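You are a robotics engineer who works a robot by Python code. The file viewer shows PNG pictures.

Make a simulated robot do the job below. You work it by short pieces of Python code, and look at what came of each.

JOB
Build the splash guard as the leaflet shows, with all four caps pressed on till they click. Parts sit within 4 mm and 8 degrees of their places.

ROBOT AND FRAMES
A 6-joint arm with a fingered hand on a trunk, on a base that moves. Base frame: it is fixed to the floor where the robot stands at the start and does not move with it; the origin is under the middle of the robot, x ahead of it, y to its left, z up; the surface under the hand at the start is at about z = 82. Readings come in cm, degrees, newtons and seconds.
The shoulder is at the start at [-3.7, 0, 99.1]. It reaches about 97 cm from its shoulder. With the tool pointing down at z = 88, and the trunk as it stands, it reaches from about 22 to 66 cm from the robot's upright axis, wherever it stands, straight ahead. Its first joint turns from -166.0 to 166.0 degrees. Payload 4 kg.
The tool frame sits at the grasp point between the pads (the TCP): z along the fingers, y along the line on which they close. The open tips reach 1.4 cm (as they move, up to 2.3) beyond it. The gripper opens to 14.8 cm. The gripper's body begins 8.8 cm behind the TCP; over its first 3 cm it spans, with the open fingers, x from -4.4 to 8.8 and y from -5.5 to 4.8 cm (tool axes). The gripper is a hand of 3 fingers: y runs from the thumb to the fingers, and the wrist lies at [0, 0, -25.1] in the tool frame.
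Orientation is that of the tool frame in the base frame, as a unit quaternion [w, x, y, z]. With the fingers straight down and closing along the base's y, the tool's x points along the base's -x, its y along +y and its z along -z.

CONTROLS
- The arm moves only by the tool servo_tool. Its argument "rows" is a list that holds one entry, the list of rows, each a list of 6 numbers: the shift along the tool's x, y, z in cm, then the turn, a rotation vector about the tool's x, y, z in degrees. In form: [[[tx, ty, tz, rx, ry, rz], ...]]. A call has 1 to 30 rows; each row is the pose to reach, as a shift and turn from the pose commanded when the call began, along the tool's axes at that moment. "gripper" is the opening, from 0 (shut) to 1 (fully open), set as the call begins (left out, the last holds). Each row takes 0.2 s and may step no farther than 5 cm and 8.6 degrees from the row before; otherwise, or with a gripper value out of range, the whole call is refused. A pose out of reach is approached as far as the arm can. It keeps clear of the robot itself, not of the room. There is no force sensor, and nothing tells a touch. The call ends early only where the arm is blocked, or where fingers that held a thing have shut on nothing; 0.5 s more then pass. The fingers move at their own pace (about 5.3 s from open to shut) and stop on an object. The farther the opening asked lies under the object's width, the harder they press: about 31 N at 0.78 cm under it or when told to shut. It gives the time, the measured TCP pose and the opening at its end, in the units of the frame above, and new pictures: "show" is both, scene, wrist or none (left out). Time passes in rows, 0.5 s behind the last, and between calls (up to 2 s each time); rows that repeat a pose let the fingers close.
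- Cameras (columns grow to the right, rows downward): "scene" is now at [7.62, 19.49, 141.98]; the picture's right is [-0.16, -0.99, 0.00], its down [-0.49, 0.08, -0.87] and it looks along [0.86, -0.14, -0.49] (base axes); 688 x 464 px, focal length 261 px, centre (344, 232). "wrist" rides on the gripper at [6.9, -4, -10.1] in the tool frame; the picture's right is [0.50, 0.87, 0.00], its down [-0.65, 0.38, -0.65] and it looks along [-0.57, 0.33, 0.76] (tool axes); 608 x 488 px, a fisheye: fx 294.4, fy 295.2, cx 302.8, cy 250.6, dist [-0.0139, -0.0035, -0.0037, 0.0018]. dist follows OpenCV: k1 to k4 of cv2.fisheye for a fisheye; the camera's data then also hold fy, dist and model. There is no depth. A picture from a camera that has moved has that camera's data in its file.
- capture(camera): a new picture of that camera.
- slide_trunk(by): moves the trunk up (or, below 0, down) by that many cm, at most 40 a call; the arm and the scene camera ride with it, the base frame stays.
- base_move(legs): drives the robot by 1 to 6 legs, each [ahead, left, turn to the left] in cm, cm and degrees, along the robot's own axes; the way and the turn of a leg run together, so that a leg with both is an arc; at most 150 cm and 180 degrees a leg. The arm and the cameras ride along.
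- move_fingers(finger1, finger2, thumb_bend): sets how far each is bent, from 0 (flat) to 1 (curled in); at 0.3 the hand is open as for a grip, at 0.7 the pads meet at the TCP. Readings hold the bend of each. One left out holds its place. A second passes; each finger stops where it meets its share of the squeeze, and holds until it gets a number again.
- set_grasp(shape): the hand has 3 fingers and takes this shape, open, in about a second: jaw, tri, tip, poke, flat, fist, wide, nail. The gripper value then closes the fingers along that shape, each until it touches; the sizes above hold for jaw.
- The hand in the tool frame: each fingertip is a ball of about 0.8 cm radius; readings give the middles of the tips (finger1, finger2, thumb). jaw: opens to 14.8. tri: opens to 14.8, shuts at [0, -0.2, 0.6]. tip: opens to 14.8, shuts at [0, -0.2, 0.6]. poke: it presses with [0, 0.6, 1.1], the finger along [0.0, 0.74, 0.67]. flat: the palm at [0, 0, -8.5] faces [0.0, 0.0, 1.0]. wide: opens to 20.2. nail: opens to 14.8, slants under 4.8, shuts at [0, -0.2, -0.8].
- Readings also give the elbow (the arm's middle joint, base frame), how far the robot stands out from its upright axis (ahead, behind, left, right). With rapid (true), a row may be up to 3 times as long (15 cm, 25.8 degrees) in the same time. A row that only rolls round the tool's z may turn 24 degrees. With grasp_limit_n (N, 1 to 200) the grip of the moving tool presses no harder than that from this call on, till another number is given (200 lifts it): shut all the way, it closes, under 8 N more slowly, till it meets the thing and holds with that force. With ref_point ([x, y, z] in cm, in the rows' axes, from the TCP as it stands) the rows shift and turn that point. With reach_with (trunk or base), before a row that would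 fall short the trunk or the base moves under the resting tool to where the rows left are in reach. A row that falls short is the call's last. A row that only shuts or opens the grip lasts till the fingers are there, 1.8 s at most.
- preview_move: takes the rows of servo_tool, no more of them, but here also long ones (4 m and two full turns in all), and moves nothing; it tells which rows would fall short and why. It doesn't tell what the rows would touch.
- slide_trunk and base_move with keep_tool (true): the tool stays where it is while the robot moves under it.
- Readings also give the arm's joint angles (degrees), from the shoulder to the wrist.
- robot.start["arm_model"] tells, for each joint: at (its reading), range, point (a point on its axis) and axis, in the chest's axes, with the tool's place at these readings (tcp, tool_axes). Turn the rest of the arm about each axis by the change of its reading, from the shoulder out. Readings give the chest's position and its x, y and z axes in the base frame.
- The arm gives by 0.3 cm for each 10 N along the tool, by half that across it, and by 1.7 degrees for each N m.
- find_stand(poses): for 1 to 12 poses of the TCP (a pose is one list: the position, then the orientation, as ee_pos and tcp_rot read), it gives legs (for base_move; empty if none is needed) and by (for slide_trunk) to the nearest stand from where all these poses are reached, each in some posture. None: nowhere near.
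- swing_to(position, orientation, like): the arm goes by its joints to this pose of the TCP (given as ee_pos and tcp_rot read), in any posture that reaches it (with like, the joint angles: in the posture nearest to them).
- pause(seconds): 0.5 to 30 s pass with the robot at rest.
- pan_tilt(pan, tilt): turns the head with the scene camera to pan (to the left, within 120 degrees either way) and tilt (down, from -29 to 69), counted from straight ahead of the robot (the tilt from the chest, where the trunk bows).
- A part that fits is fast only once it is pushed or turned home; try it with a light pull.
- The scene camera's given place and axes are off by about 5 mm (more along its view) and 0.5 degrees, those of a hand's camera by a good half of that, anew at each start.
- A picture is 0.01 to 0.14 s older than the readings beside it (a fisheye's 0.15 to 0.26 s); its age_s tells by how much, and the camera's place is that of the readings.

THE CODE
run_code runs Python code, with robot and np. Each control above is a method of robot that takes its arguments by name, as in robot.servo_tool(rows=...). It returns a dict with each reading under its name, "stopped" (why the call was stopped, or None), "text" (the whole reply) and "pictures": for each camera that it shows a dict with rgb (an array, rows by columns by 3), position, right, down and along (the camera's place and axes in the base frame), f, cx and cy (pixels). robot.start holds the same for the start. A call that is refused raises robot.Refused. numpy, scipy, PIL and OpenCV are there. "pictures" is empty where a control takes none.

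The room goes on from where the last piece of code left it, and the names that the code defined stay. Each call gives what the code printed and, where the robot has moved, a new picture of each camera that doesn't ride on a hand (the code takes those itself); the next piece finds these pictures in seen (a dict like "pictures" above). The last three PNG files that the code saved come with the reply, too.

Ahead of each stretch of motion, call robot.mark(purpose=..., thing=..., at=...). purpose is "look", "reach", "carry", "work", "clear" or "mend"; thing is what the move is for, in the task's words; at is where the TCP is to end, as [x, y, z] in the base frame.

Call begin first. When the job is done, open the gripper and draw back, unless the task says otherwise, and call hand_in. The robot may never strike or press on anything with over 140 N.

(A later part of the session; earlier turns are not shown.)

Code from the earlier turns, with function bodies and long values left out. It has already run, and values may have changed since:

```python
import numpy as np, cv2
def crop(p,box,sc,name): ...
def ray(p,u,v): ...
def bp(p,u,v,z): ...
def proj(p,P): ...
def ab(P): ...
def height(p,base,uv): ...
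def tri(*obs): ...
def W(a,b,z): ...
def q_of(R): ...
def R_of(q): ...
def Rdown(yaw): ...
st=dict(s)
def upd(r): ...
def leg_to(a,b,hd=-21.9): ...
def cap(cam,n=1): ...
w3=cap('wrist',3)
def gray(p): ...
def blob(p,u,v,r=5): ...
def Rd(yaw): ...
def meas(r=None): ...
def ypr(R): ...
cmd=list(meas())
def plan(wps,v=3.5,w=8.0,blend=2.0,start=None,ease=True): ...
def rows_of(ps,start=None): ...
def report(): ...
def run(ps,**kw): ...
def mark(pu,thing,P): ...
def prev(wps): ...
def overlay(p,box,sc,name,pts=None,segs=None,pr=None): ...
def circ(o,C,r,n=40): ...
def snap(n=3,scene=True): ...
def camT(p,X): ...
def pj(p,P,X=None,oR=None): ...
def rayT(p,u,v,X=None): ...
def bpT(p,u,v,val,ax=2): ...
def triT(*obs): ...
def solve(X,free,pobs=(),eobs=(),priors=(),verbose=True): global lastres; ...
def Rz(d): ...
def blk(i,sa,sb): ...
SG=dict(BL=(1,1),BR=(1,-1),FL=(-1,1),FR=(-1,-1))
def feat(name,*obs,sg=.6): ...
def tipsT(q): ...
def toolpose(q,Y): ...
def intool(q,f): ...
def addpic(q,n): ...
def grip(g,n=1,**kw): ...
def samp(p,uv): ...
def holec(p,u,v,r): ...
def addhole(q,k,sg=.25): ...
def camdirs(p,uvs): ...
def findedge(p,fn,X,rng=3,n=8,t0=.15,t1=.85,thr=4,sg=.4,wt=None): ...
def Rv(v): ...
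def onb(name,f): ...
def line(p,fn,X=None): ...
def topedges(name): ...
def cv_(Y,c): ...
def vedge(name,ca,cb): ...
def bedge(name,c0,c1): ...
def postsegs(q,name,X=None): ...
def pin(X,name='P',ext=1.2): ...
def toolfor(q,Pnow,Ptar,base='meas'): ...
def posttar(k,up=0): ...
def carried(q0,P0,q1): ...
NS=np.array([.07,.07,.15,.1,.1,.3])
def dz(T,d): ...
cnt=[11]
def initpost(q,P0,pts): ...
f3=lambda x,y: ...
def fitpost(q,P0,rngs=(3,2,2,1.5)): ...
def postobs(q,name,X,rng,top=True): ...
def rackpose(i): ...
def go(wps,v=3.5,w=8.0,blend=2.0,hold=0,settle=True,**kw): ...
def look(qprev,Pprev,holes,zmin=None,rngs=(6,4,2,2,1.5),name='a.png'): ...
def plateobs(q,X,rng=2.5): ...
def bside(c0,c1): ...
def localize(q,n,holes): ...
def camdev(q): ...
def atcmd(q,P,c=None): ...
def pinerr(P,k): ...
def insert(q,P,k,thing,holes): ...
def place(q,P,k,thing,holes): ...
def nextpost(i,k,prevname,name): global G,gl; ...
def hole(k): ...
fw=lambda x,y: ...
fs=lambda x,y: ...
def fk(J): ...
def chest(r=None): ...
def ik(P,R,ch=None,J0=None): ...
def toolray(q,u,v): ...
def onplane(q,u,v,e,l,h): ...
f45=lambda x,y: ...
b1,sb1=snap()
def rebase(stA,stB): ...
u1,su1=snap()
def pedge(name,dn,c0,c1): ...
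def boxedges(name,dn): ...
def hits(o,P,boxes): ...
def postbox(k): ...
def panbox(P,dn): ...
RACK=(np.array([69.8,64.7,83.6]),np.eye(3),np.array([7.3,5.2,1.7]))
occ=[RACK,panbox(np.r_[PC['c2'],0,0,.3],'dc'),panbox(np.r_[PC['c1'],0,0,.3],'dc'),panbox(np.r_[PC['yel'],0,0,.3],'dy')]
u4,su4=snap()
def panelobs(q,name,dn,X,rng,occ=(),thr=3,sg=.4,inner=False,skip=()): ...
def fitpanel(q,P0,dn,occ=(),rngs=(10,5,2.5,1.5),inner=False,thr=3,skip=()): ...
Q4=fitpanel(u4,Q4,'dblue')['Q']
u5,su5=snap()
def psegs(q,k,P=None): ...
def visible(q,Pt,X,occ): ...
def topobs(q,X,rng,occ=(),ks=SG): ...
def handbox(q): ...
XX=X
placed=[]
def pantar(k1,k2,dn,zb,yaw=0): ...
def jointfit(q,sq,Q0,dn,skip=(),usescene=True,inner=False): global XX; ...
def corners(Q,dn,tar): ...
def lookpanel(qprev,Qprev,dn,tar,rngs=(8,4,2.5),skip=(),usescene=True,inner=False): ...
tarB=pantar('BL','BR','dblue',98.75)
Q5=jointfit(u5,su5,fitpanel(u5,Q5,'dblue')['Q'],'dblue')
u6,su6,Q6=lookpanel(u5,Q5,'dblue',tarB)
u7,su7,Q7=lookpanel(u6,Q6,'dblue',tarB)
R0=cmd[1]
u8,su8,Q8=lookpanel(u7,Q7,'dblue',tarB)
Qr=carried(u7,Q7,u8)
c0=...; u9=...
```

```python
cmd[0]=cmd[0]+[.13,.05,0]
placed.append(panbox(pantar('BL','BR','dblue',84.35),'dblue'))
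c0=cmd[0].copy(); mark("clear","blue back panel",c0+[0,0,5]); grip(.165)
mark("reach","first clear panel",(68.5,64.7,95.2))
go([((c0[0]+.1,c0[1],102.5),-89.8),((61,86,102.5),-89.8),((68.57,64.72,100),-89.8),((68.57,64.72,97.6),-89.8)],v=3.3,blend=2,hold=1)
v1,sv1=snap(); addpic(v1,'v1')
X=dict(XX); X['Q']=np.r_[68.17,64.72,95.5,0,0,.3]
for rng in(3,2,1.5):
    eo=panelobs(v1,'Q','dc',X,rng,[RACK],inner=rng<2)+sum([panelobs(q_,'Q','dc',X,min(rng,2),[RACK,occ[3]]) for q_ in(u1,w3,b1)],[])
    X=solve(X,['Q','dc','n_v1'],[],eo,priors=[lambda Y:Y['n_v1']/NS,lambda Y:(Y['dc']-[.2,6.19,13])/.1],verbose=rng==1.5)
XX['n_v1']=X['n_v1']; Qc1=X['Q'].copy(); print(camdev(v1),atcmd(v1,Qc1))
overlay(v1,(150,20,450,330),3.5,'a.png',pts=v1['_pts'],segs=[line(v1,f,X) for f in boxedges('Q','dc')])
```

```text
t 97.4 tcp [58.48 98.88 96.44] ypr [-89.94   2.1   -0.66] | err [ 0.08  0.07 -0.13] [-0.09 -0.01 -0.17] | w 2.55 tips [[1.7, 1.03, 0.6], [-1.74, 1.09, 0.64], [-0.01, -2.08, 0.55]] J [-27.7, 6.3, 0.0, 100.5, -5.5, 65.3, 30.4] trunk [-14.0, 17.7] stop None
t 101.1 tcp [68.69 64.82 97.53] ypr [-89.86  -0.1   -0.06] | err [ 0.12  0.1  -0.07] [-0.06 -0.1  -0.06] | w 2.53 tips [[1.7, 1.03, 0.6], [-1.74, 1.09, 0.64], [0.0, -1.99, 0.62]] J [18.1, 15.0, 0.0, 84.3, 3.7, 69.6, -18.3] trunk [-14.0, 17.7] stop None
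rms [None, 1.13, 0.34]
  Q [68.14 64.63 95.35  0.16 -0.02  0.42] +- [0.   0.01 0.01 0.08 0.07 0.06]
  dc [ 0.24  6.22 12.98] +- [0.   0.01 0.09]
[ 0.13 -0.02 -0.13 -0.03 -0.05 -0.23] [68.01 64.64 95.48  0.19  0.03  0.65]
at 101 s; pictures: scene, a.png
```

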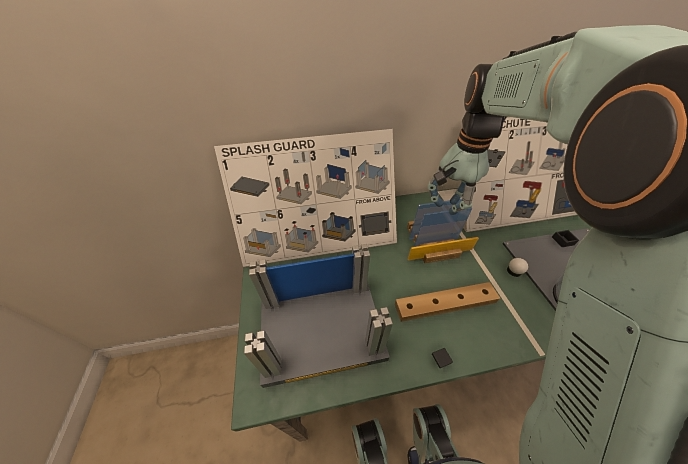

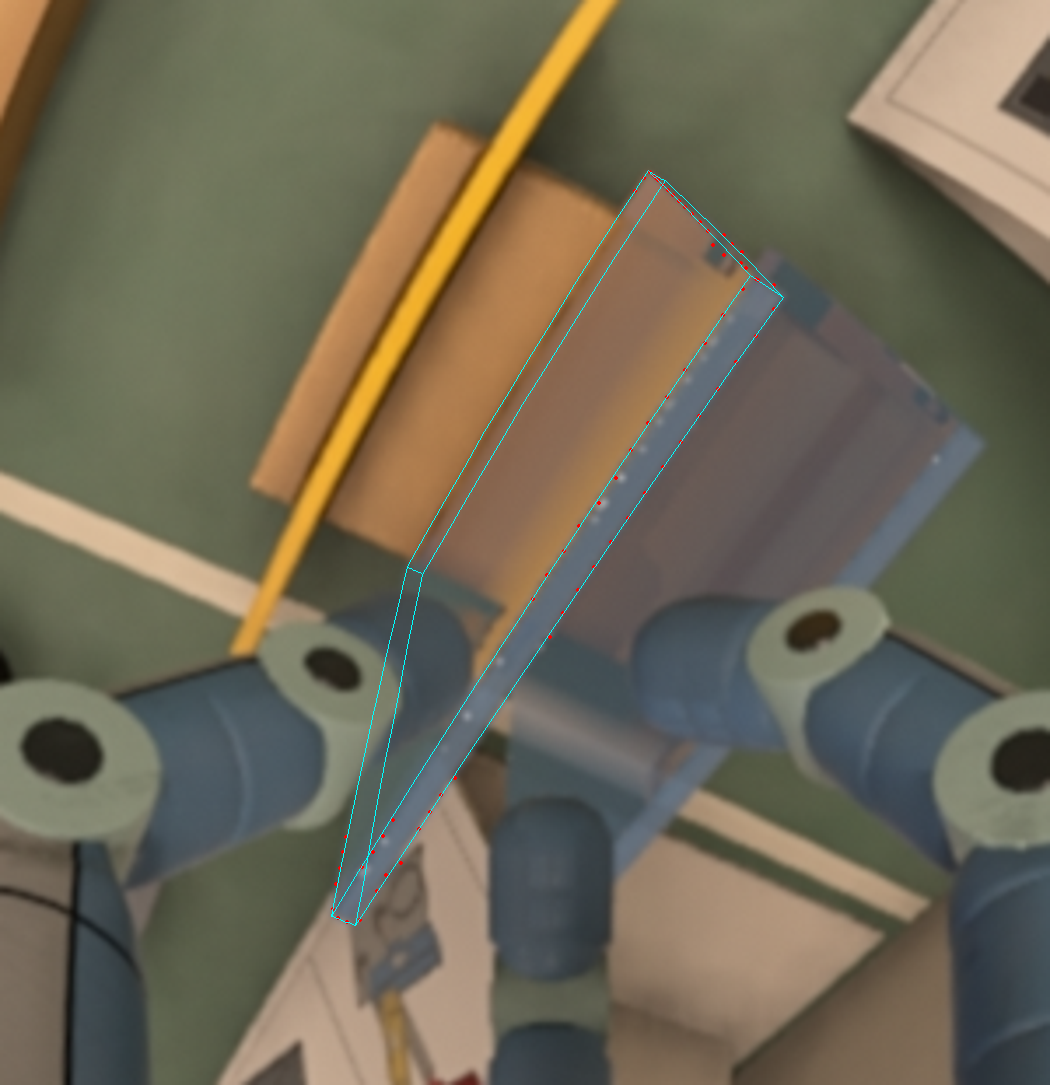

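```python
XX['dc']=np.array([.21,6.2,13.])
print(u4['cmd'][0]-atcmd(u4,Q4)[:3])
go([((68.38,64.64,95.15),-89.6)],v=1.2,settle=False)
grip(0,grasp_limit_n=16)
v2=snap(scene=False); Qv2=fitpanel(v2,Qc1,'dc',[RACK],(5,2.5,1.5),inner=True)['Q']
if st['grip_width']>.2:
    tarL=pantar('BL','FL','dc',98.75,90)
    mark("carry","first clear panel",(51.06,109.2,96.8))
    c0=cmd[0].copy(); Rt=Rz(90)@Rv([0,1.3,0])@Rd(-89.9); Pt=np.r_[tarL[:2]+[0,.33],112.1]
    go([((c0[0],c0[1],99.5),None),((c0[0]-2,c0[1]+1,107),None),((62,76,113.8),-65),((52,106,113.8),Rt),(Pt,Rt)],v=2.8,blend=2,hold=1)
    v3,sv3=snap(); localize(v3,'v3',[]); print(camdev(v3)); sv3['id']='sv3'
    Pp=carried(v2,Qv2,v3); print(Pp); X=fitpanel(v3,Pp,'dc',inner=True); Qv3=X['Q'].copy()
    overlay(v3,(100,0,480,350),3,'a.png',pts=v3['_pts'],segs=[line(v3,f,X) for f in boxedges('Q','dc')]+sum([psegs(v3,k) for k in SG],[]))
    overlay(sv3,(190,130,390,390),4.5,'b.png',segs=[line(sv3,f,X) for f in boxedges('Q','dc')])
```

```text
[ 0.37  0.01 -0.61]
t 102.4 tcp [68.42 64.76 95.11] ypr [-89.45  -0.1   -0.06] | err [ 0.04  0.12 -0.04] [ 0.15 -0.1  -0.06] | w 2.53 tips [[1.7, 1.03, 0.6], [-1.74, 1.09, 0.64], [0.0, -1.99, 0.62]] J [18.1, 15.6, 0.0, 87.5, 3.8, 65.9, -19.1] trunk [-14.0, 17.7] stop None
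t 104.0 tcp [68.41 64.76 95.06] ypr [-89.38  -0.1   -0.06] | err [ 0.03  0.12 -0.09] [ 0.22 -0.1  -0.06] | w 0.57 tips [[0.49, 0.54, 0.5], [-0.65, 0.51, 0.32], [0.01, -1.05, 0.6]] J [18.1, 15.6, 0.0, 87.6, 3.8, 65.8, -19.1] trunk [-14.0, 17.7] stop None
rms [None, 1.48, 0.88]
  Q [67.83 64.33 95.93  4.56  0.94  2.22] +- [0.02 0.02 0.05 0.49 0.37 0.23]
t 109.3 tcp [ 51.14 109.27 112.  ] ypr [ 0.11 -0.02 -1.28] | err [ 0.08  0.08 -0.1 ] [ 0.01 -0.02  0.02] | w 0.56 tips [[0.49, 0.54, 0.5], [-0.65, 0.51, 0.32], [0.01, -1.05, 0.6]] J [-49.2, 3.3, 0.0, 81.5, -9.6, 88.6, -40.5] trunk [-14.0, 17.7] stop None
[] [21, 14] n [-0.04 -0.07  0.19 -0.13  0.04  0.13]
[ 0.05  0.05  0.01 -0.09 -0.04  0.15]
[ 51.4  108.79 112.87   1.66   5.47  91.76]
rms [None, 1.39, 0.88]
  Q [ 51.16 108.87 112.6    1.39  -0.43  90.26] +- [0.01 0.01 0.02 0.07 0.07 0.05]
at 109 s; pictures: scene, a.png, b.png
```

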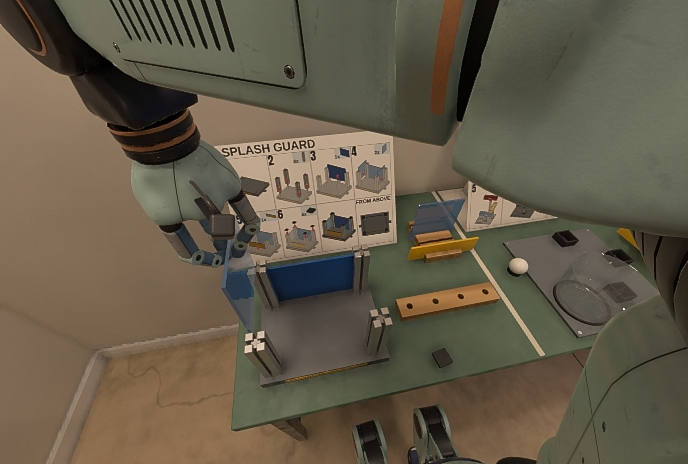

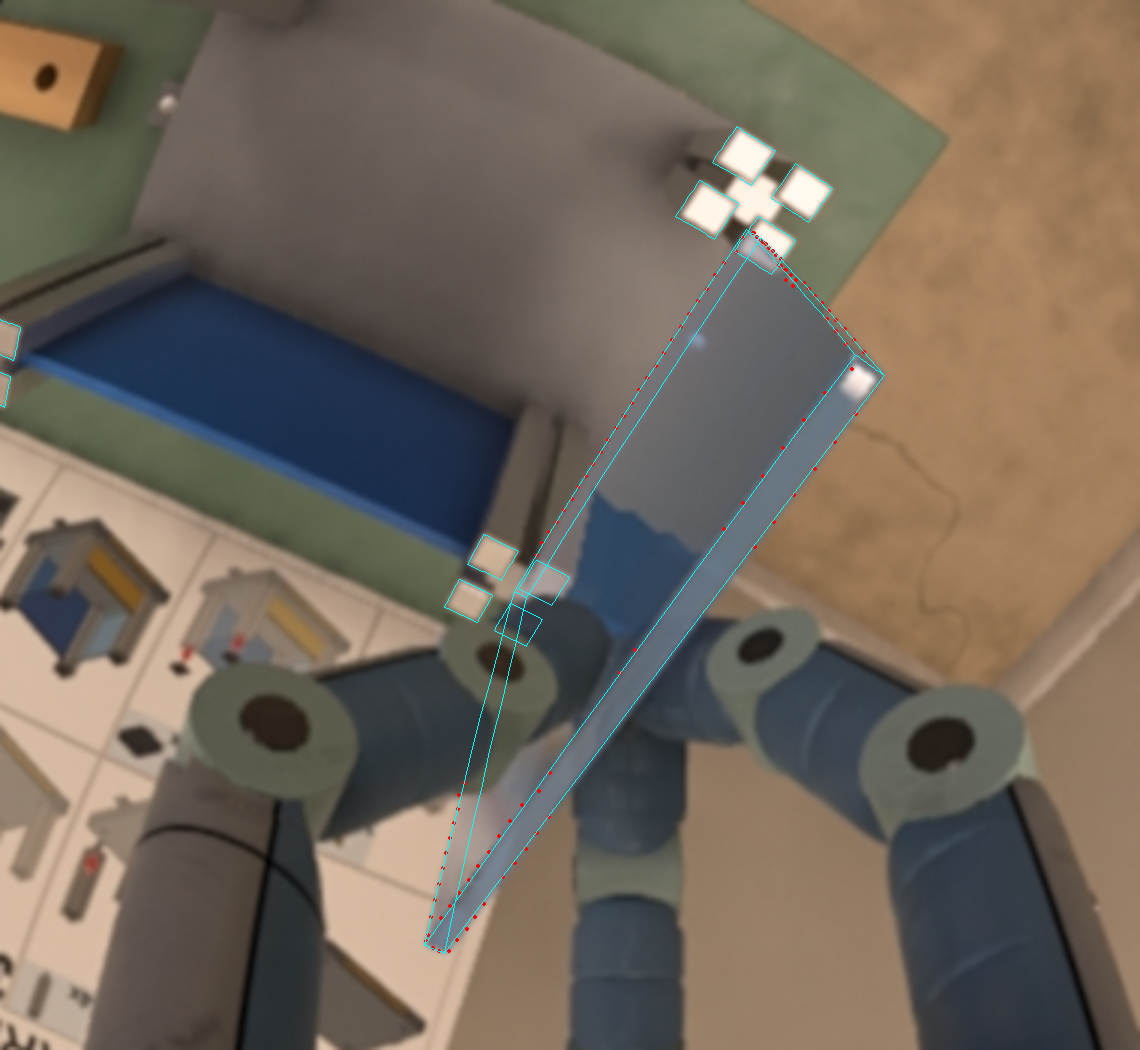

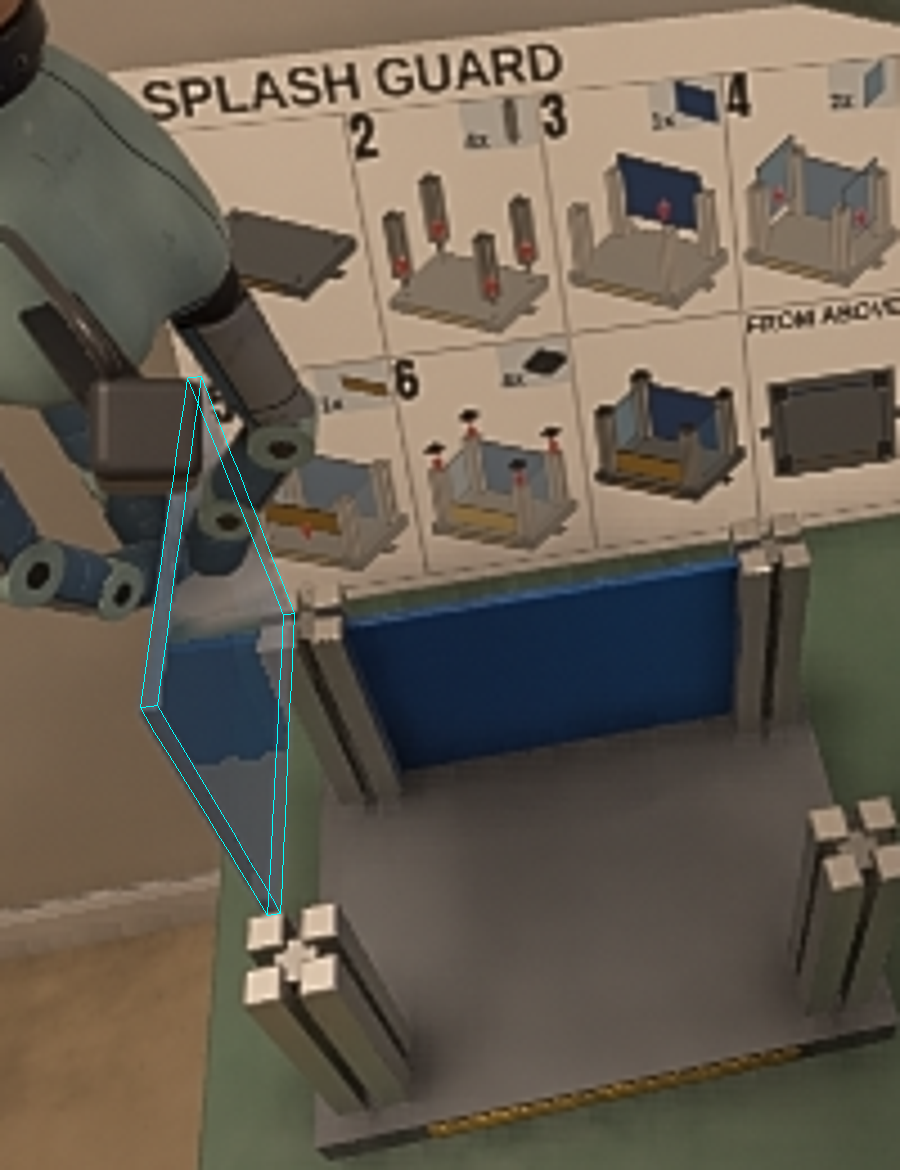

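```python
X=dict(XX); X['Q']=Qv3.copy(); X['dc']=np.array([.25,6.2,13.])
for rng in(2,1.5,1.25):
    X=solve(X,['Q','dc'],eobs=panelobs(v3,'Q','dc',X,rng,inner=True,skip=[(2,-1,1)]),priors=[lambda Y:(Y['dc']-[.25,6.2,13])/[.1,.02,.05]],verbose=rng==1.25)
XX['dc']=np.array([.25,6.2,13.]); SK=[(2,-1,1)]
for us in(False,True):
    Qv3=jointfit(v3,sv3,X['Q'],'dc',skip=SK,usescene=us,inner=True); print(corners(Qv3,'dc',tarL))
X=dict(XX,Q=Qv3)
overlay(v3,(230,30,410,220),6,'a.png',pts=v3['_pts'],segs=[line(v3,f,X) for f in boxedges('Q','dc')]+sum([psegs(v3,k,XX['T'+k]) for k in SG],[]))
crop(u9,(390,0,500,110),9,'b.png')
for xy in [(1065,110),(1007,192),(1113,152),(1057,229),(977,35),(915,118)]: print(bpT(u9,100+xy[0]/3,xy[1]/3,98.32)-XX['TBL'][:3])
```

```text
rms [None, 0.81, 0.21]
  Q [ 51.16 108.88 112.56   1.45  -0.53  90.27] +- [0.02 0.01 0.04 0.07 0.08 0.05]
  dc [ 0.24  6.2  13.01] +- [0.   0.02 0.05]
rms [None, 0.84, 0.42]
  Q [ 51.21 108.86 112.51   1.66  -0.43  90.31] +- [0.03 0.03 0.04 0.12 0.11 0.07]
[[0.29 0.02 1.27]
 [0.3  0.02 1.11]]
rms [None, 0.77, 0.41]
  Q [ 51.19 108.87 112.51   1.53  -0.57  90.25] +- [0.03 0.03 0.04 0.11 0.11 0.07]
[[0.31 0.01 1.27]
 [0.3  0.01 1.13]]
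[-0.33 -0.31 -0.  ]
[-0.29 -1.46 -0.  ]
[ 0.34 -0.28 -0.  ]
[ 0.36 -1.4  -0.  ]
[-1.46 -0.3  -0.  ]
[-1.45 -1.45 -0.  ]
at 109 s; pictures: a.png, b.png
```

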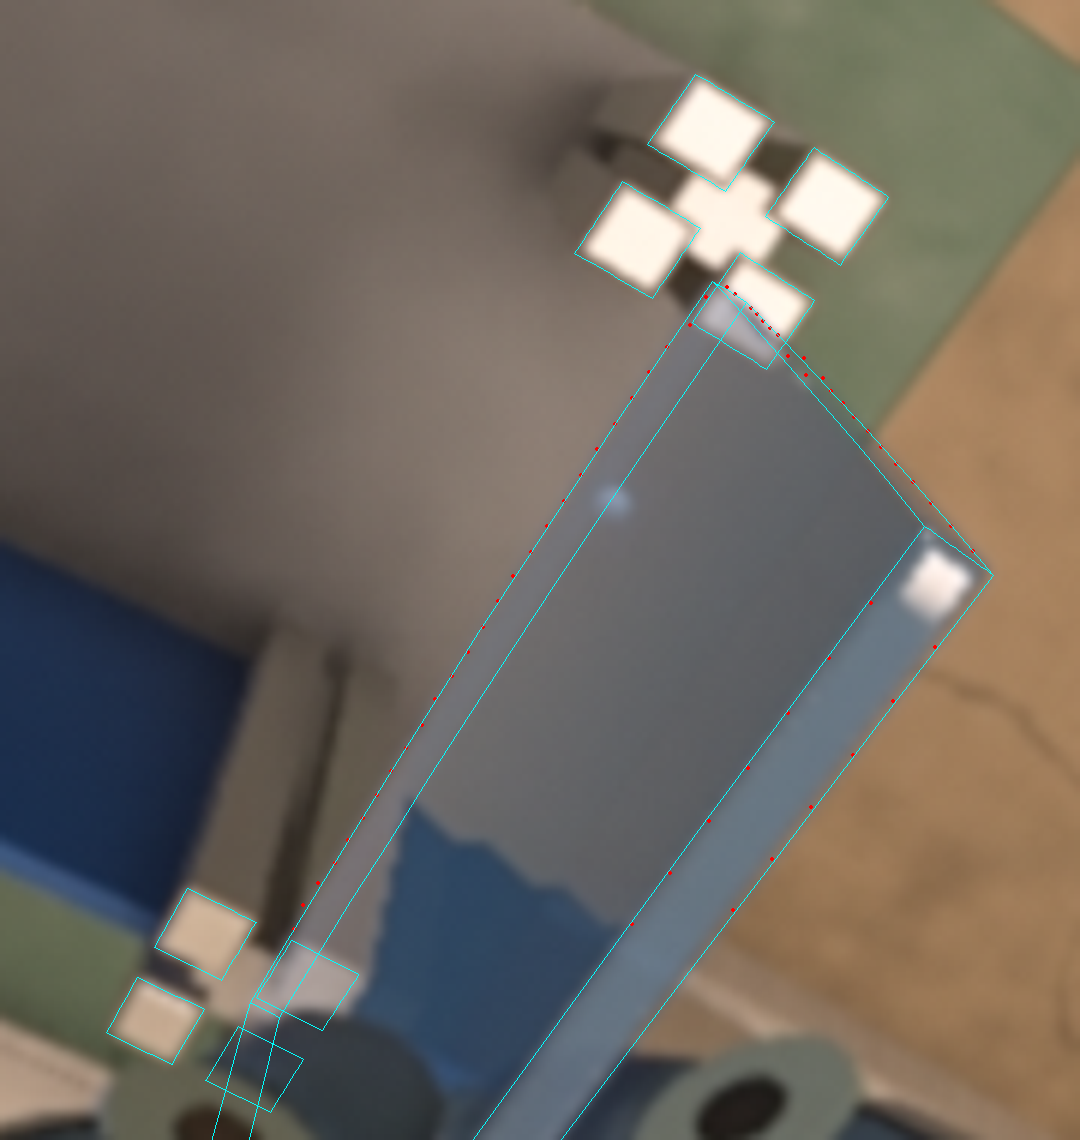

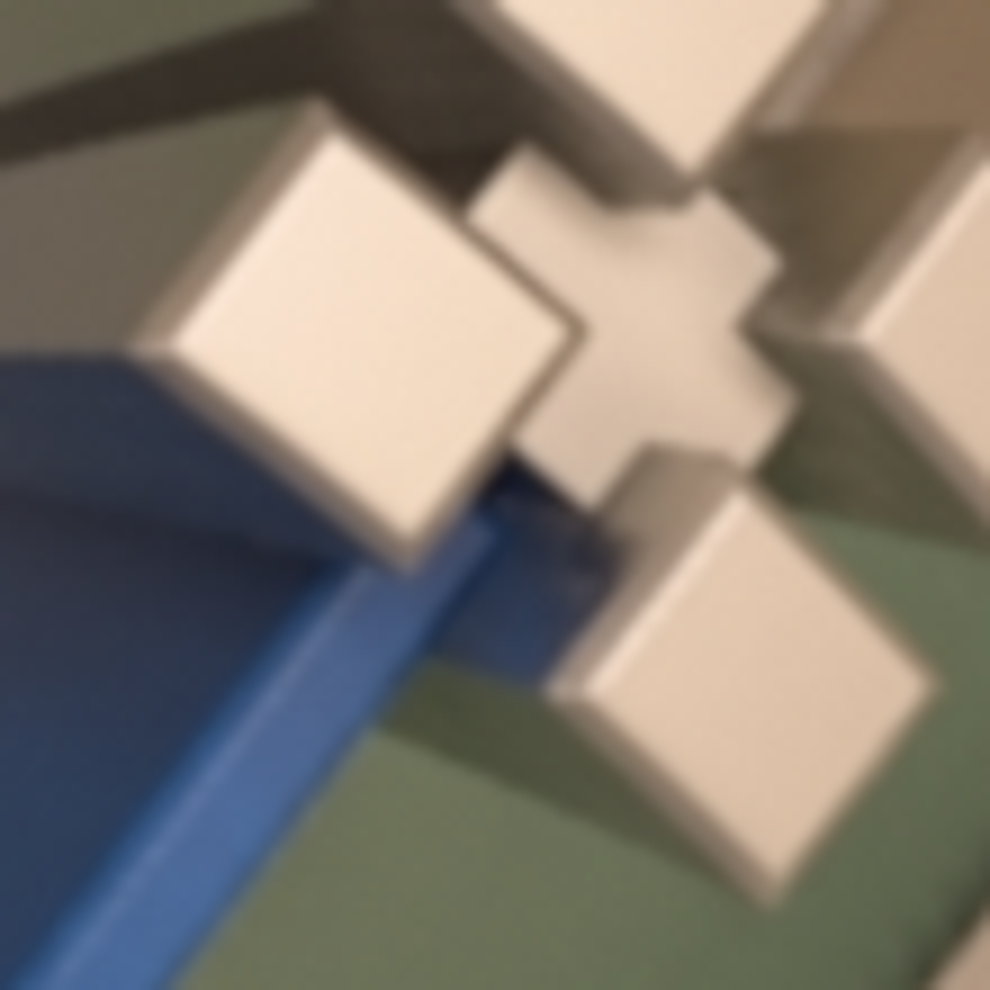

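```python
go([toolfor(v3,Qv3,tarL,'cmd')],hold=1)
v4,sv4,Qv4=lookpanel(v3,Qv3,'dc',tarL,rngs=(4,2.5),skip=SK,inner=True)
```

```text
t 110.2 tcp [ 50.86 109.17 111.18] ypr [ 0.21 -0.84 -2.52] | err [-0.07 -0.01 -0.15] [ 0.1  -0.22  0.11] | w 0.56 tips [[0.49, 0.54, 0.5], [-0.65, 0.51, 0.32], [0.01, -1.05, 0.6]] J [-49.9, 3.4, 0.0, 82.9, -11.0, 87.6, -39.4] trunk [-14.0, 17.7] stop None
[] [20, 15] n [-0.05 -0.04  0.12 -0.07  0.04  0.15]
rms [None, 1.33, 0.06]
  Q [ 51.11 108.95 111.79   0.2   -0.21  90.67] +- [0.01 0.01 0.02 0.09 0.08 0.06]
rms [None, 0.83, 0.29]
  Q [ 51.16 108.93 111.73   0.2   -0.13  90.32] +- [0.03 0.03 0.04 0.11 0.11 0.07]
if rigid [ 51.11 108.93 111.73   0.05  -0.34  90.24] dev [ 0.13  0.08 -0.02  0.22 -0.15  0.1 ]
corners [[ 0.11 -0.09  0.42]
 [ 0.11 -0.09  0.41]]
at 110 s; pictures: scene, a.png, b.png
```

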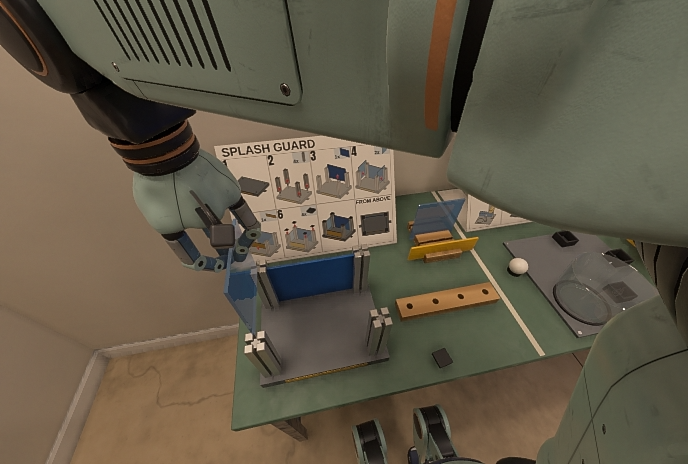

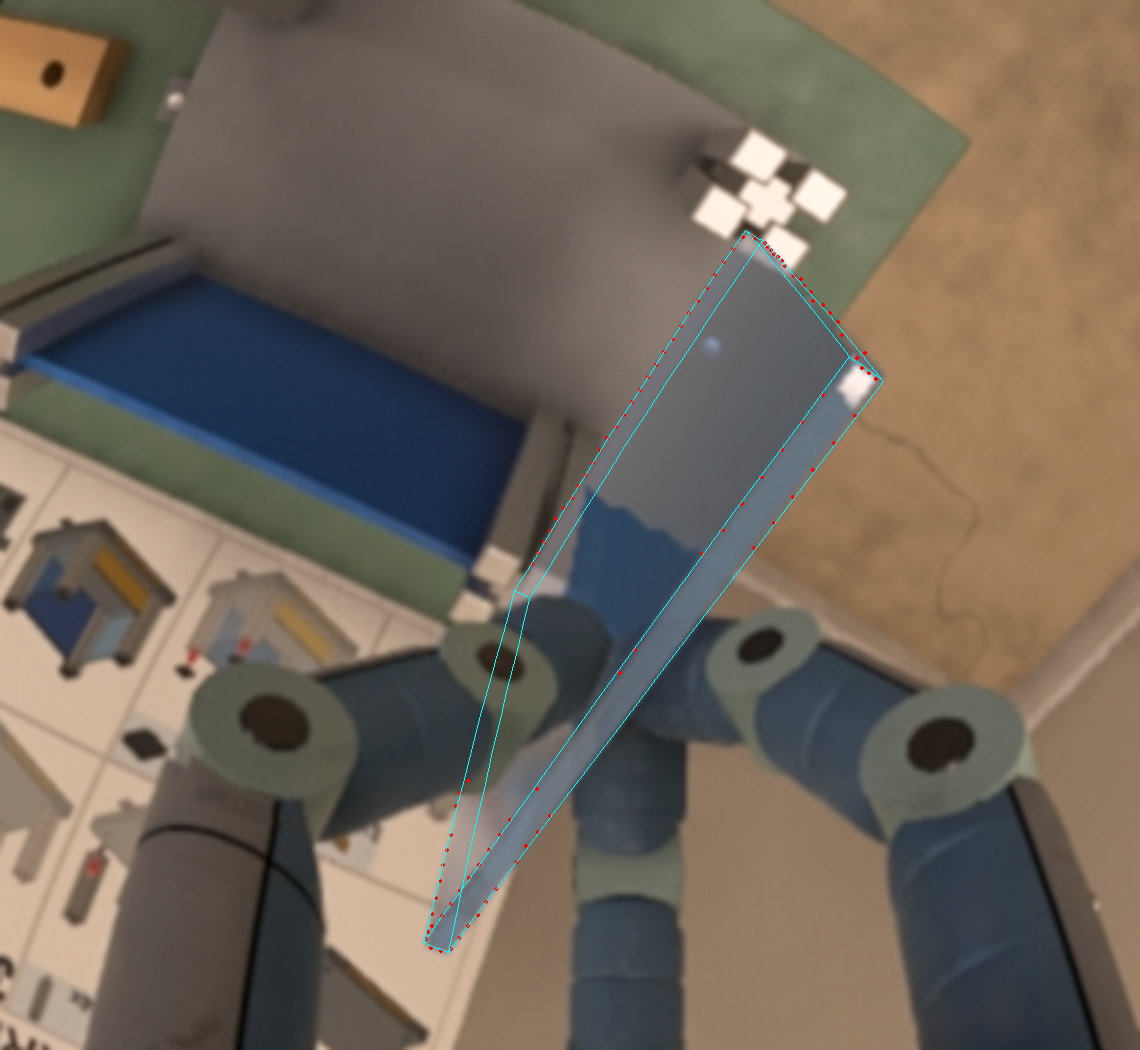

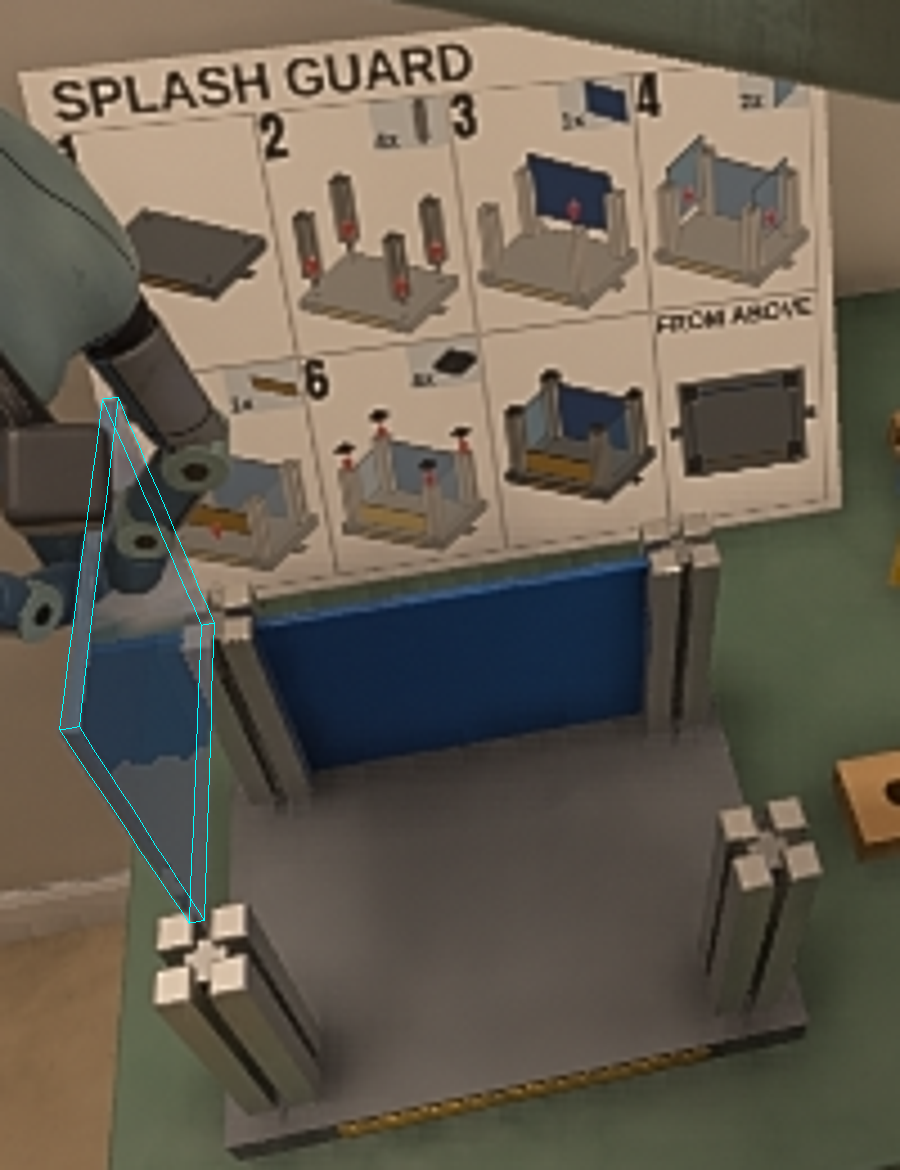

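```python
def enter(q,Q,dn,tar,thing,**kw):
    e=corners(Q,dn,tar).mean(0); sh=-Rv(tar[3:])@[e[0],e[1],0]; c0=cmd[0].copy(); R0=cmd[1]; D=e[2]+.38
    mark("work",thing,c0-[0,0,e[2]+14])
    run([(c0+sh-[0,0,D*t],R0) for t in(.05,.3,.6,.92,1,1)])
    return lookpanel(q,Q,dn,tar,**kw)
KC=dict(rngs=(4,2.5),skip=SK,inner=True)
v5,sv5,Qv5=enter(v4,Qv4,'dc',tarL,"first clear panel",**KC)
```

```text
t 111.5 tcp [ 50.92 109.14 110.42] ypr [ 0.09 -0.82 -2.41] | err [ 0.07  0.07 -0.11] [-0.01 -0.2   0.23] | w 0.56 tips [[0.49, 0.54, 0.5], [-0.65, 0.51, 0.32], [0.01, -1.05, 0.6]] J [-49.8, 3.1, 0.0, 84.6, -11.0, 86.2, -39.3] trunk [-14.0, 17.7] stop None
[] [20, 13] n [-0.02 -0.07  0.17 -0.11  0.    0.28]
rms [None, 1.38, 0.05]
  Q [ 50.9  108.87 110.92  -0.08  -0.46  90.69] +- [0.01 0.01 0.02 0.09 0.09 0.06]
rms [None, 0.81, 0.34]
  Q [ 51.   108.83 110.9    0.2   -0.09  90.48] +- [0.03 0.03 0.04 0.11 0.11 0.07]
if rigid [ 50.98 108.84 110.89   0.06  -0.21  90.41] dev [ 0.04  0.1  -0.07  0.19 -0.28  0.19]
corners [[-0.01  0.08 -0.41]
 [ 0.03  0.08 -0.42]]
at 112 s; pictures: scene, a.png, b.png
```

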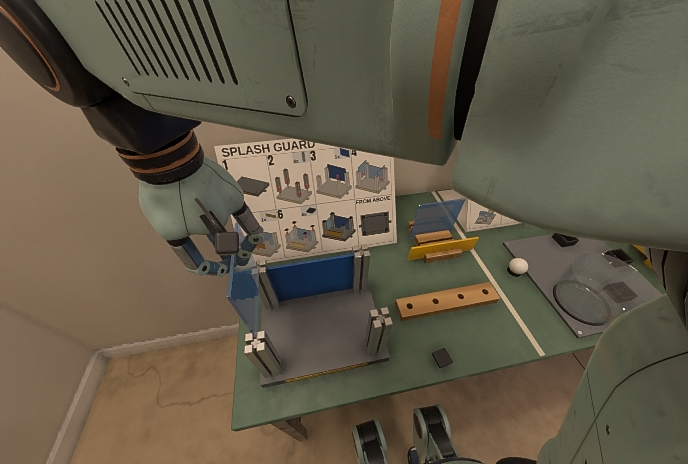

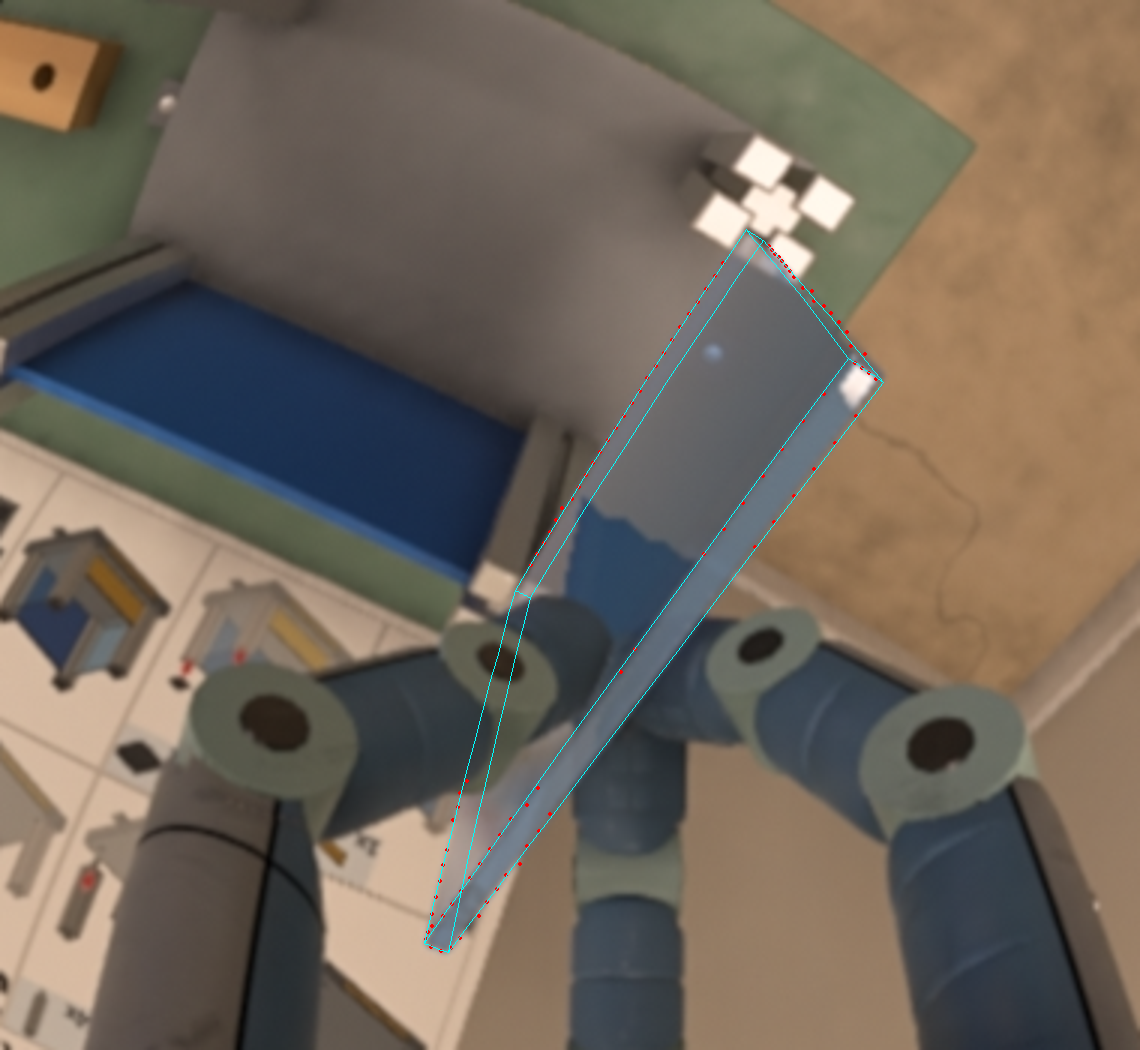

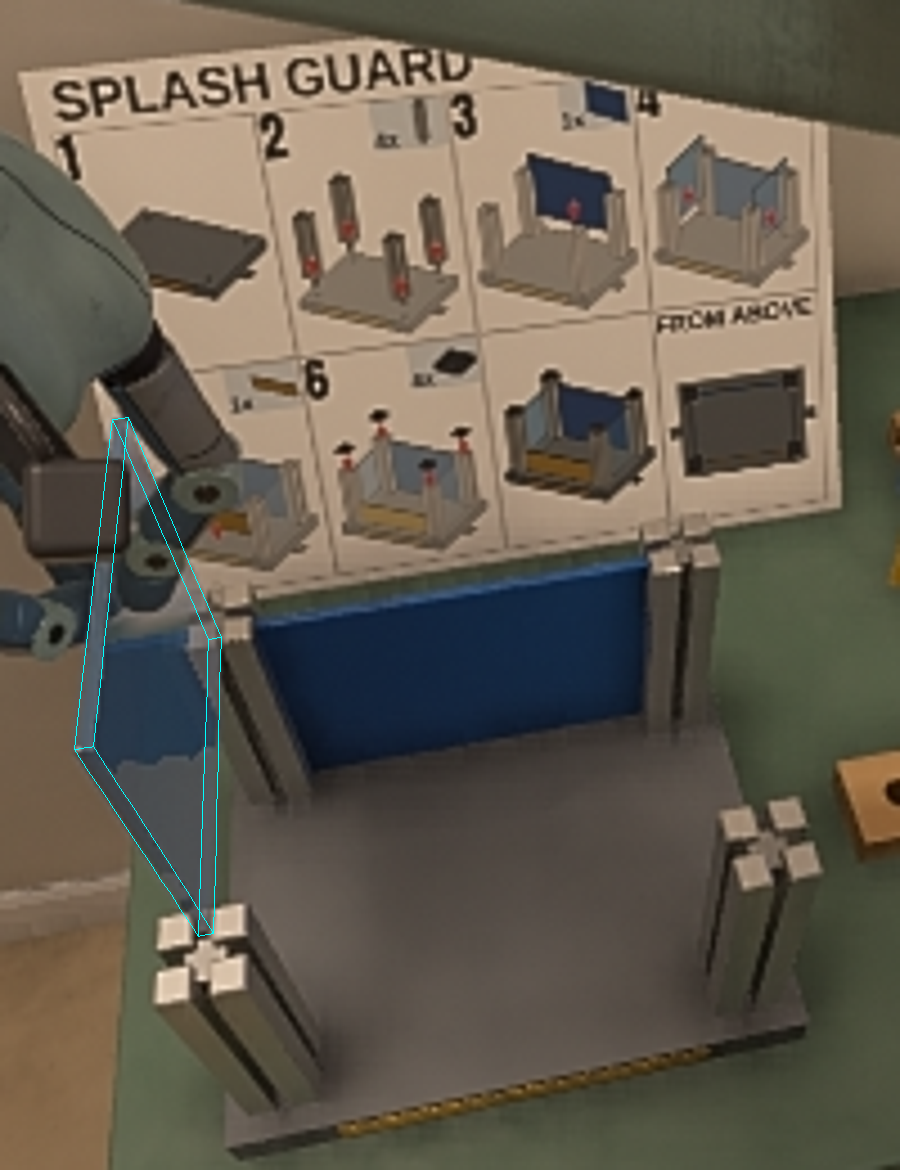

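```python
def slide(q,Q,dn,tar,rest=0.,**kw):
    e=corners(Q,dn,tar).mean(0); sh=-Rv(tar[3:])@[0,e[1]*.7,0]; c0=cmd[0].copy(); R0=cmd[1]
    run([(c0+sh-[0,0,z_],R0) for z_ in(.15,.45,.8,1.1,1.15,1.15)])
    q1,s1,Q1=lookpanel(q,Q,dn,tar,**kw); Qr=carried(q,Q,q1)
    ok=abs(Q1[2]-Qr[2])<.12 and np.abs(Q1[3:5]-Qr[3:5]).max()<.9 and Q1[2]<Q[2]-.9
    if ok:
        c0=cmd[0].copy(); d=Q1[2]-XX[dn][2]-84.33-rest
        go([(c0+[0,0,-d-.02],None)],v=1.4)
        q1,s1,Q1=lookpanel(q1,Q1,dn,tar,**kw)
    return ok,q1,s1,Q1
ok,v6,sv6,Qv6=slide(v5,Qv5,'dc',tarL,**KC); print(ok)
```

```text
t 112.8 tcp [ 50.89 109.06 109.33] ypr [ 0.09 -0.82 -2.41] | err [-0.01 -0.01 -0.05] [-0.01 -0.2   0.23] | w 0.56 tips [[0.49, 0.54, 0.5], [-0.65, 0.51, 0.32], [0.01, -1.05, 0.6]] J [-49.5, 3.1, 0.0, 86.3, -11.0, 84.5, -39.2] trunk [-14.0, 17.7] stop None
[] [19, 14] n [-0.09 -0.02  0.08 -0.03  0.09  0.17]
rms [None, 1.27, 0.07]
  Q [ 50.98 108.87 109.87   0.06  -0.45  90.61] +- [0.01 0.01 0.02 0.11 0.1  0.07]
rms [None, 0.81, 0.36]
  Q [ 51.03 108.84 109.8    0.33  -0.03  90.53] +- [0.02 0.02 0.04 0.12 0.11 0.07]
if rigid [ 51.03 108.84 109.8    0.31  -0.04  90.53] dev [ 0.01  0.1  -0.02  0.23 -0.17  0.24]
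corners [[ 0.    0.07 -1.5 ]
 [ 0.06  0.07 -1.54]]
t 115.3 tcp [ 50.88 109.05  96.78] ypr [ 0.21 -0.73 -2.54] | err [-0.02 -0.03 -0.12] [ 0.1  -0.11  0.09] | w 0.56 tips [[0.49, 0.54, 0.5], [-0.65, 0.51, 0.32], [-0.08, -1.03, 0.57]] J [-46.8, 6.7, 0.0, 102.3, -11.8, 64.8, -37.9] trunk [-14.0, 17.7] stop None
[] [19, 4] n [-0.03 -0.    0.02 -0.    0.02 -0.04]
rms [None, 0.31, 0.12]
  Q [ 51.1  108.76  97.26  -0.28  -0.64  90.16] +- [0.5  0.17 0.46 0.69 0.7  0.25]
rms [None, 0.55, 0.7]
  Q [ 51.11 109.25  96.1   -1.54   0.08  90.48] +- [0.5  0.06 0.18 0.6  0.62 0.26]
if rigid [ 51.08 108.83  97.31   0.16   0.19  90.74] dev [ 0.06  0.09 -0.02 -0.02 -0.14  0.46]
corners [[  0.13  -0.26 -15.32]
 [  0.18  -0.26 -15.12]]
True
at 115 s; pictures: scene, a.png, b.png
```

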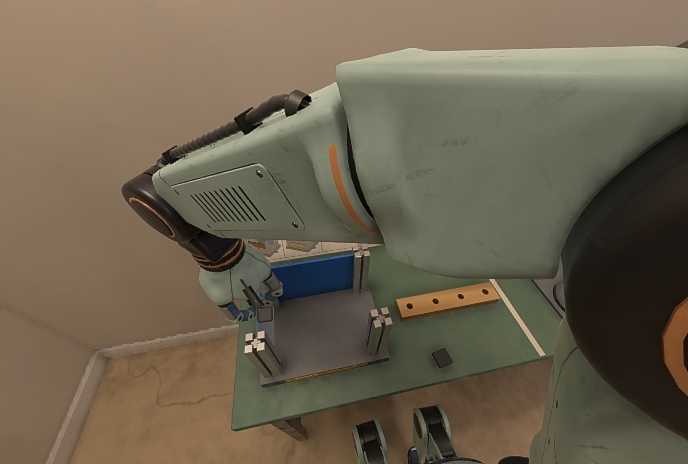

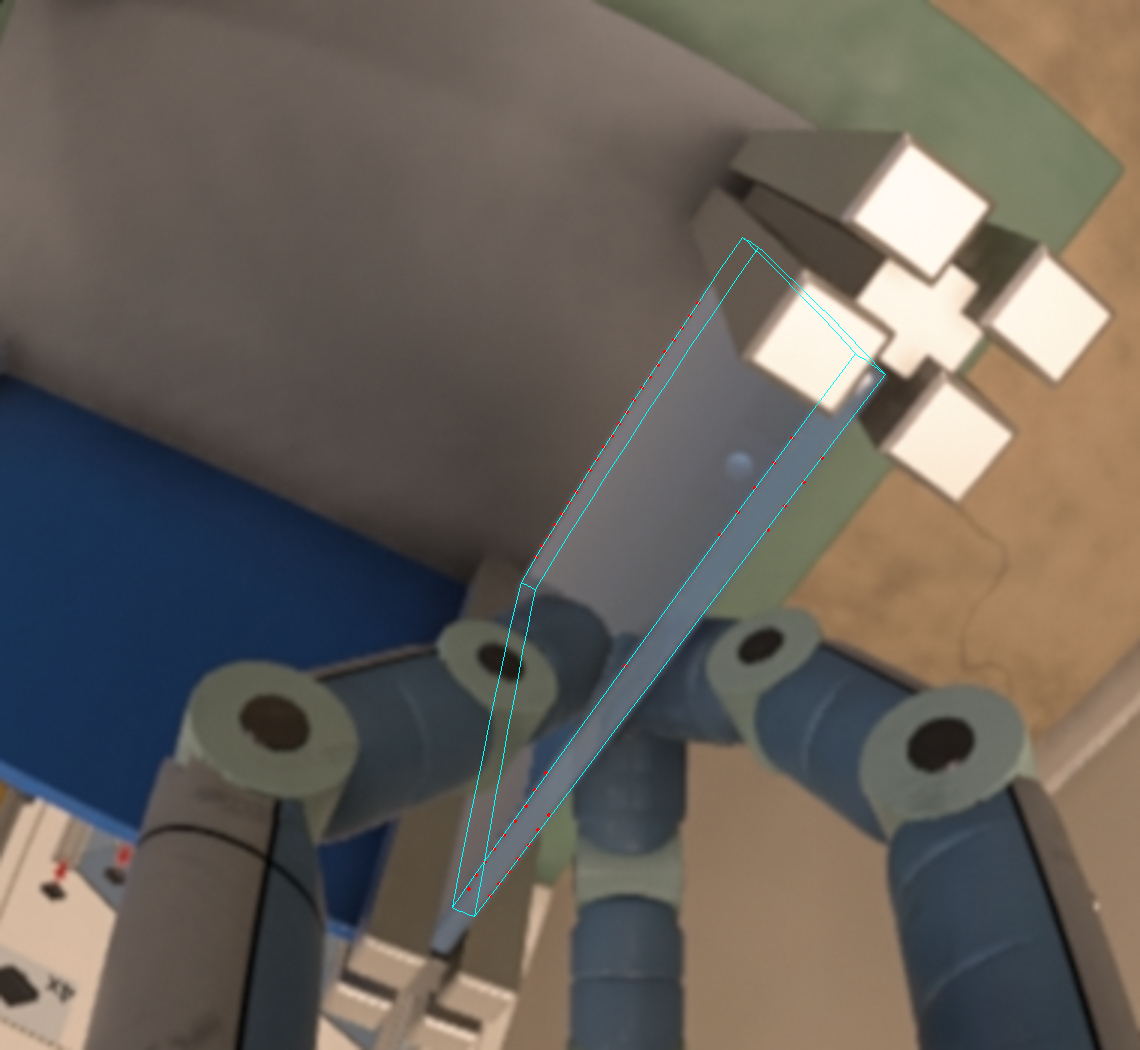

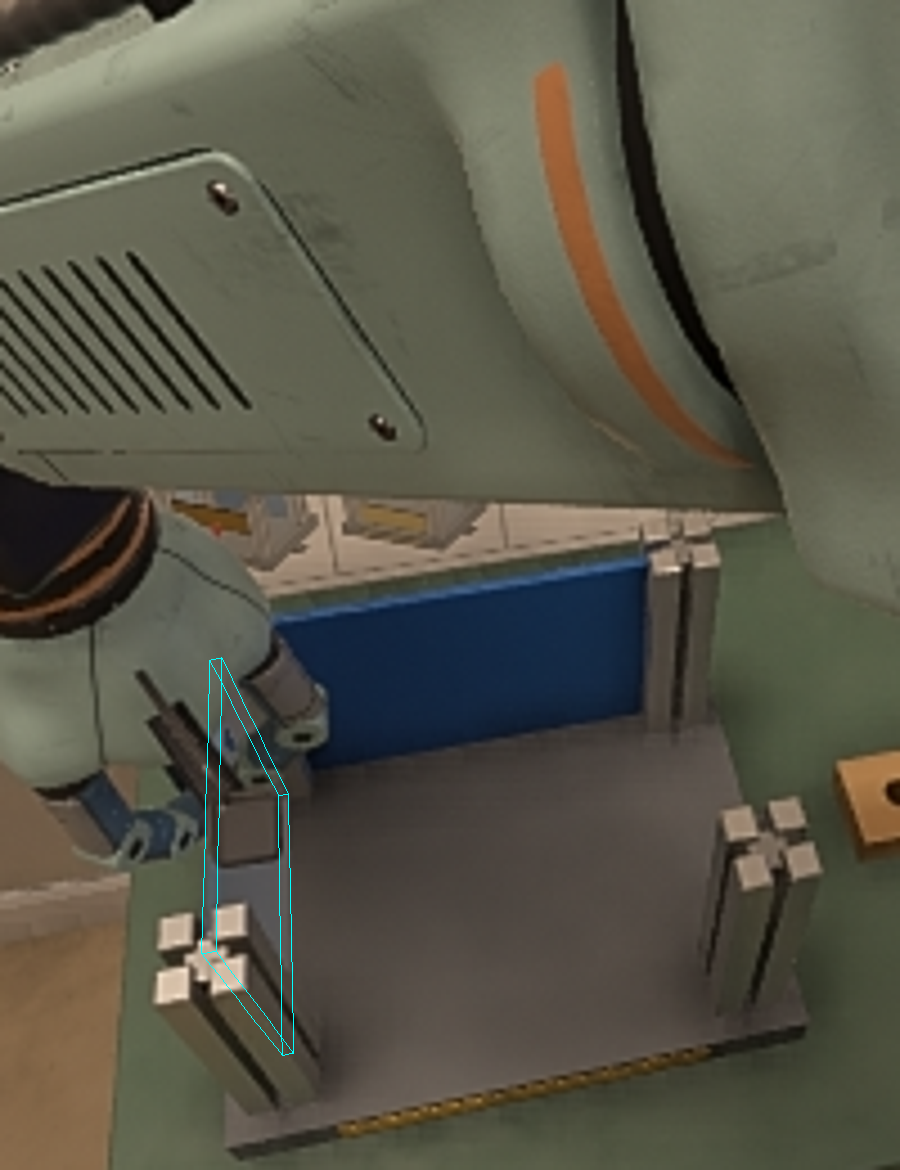

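```python
placed.append(panbox(pantar('BL','FL','dc',84.35,90),'dc'))
c0=cmd[0].copy(); mark("clear","first clear panel",c0+[0,0,5]); grip(.165)
mark("reach","second clear panel",(71.76,64.65,95.15))
go([((c0[0],c0[1],102.5),0),((59,86,102.5),-45),((71.76,64.65,100),-89.6),((71.76,64.65,97.4),-89.6)],v=3.3,blend=2,hold=1)
x1,sx1=snap(); addpic(x1,'x1')
X=fitpanel(x1,np.r_[71.52,64.68,95.42,0,0,.3],'dc',[RACK],(3,2,1.5),inner=True,skip=SK); Qc2=X['Q'].copy(); print(atcmd(x1,Qc2))
overlay(x1,(150,20,450,330),3.5,'a.png',pts=x1['_pts'],segs=[line(x1,f,X) for f in boxedges('Q','dc')])
```

```text
t 116.4 tcp [ 51.03 109.18  96.65] ypr [ 0.21 -0.73 -2.54] | err [ 0.13  0.11 -0.25] [ 0.1  -0.11  0.09] | w 2.59 tips [[1.71, 1.12, 0.59], [-1.79, 1.04, 0.62], [0.04, -2.15, 0.62]] J [-46.8, 6.8, 0.0, 102.4, -11.8, 64.6, -37.9] trunk [-14.0, 17.7] stop None
t 120.9 tcp [71.66 64.75 97.42] ypr [-89.54  -0.29   0.22] | err [-0.1   0.1   0.02] [ 0.06 -0.29  0.22] | w 2.41 tips [[1.68, 1.0, 0.64], [-1.79, 1.04, 0.62], [0.01, -2.06, 0.67]] J [17.3, 19.8, 0.0, 76.8, 3.8, 72.2, -17.7] trunk [-14.0, 17.7] stop None
rms [None, 1.11, 0.17]
  Q [71.41 64.53 95.32 -0.13 -0.25  0.43] +- [0.01 0.01 0.03 0.09 0.11 0.06]
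[71.42 64.63 95.41 -0.29  0.15  0.36]
at 121 s; pictures: scene, a.png
```

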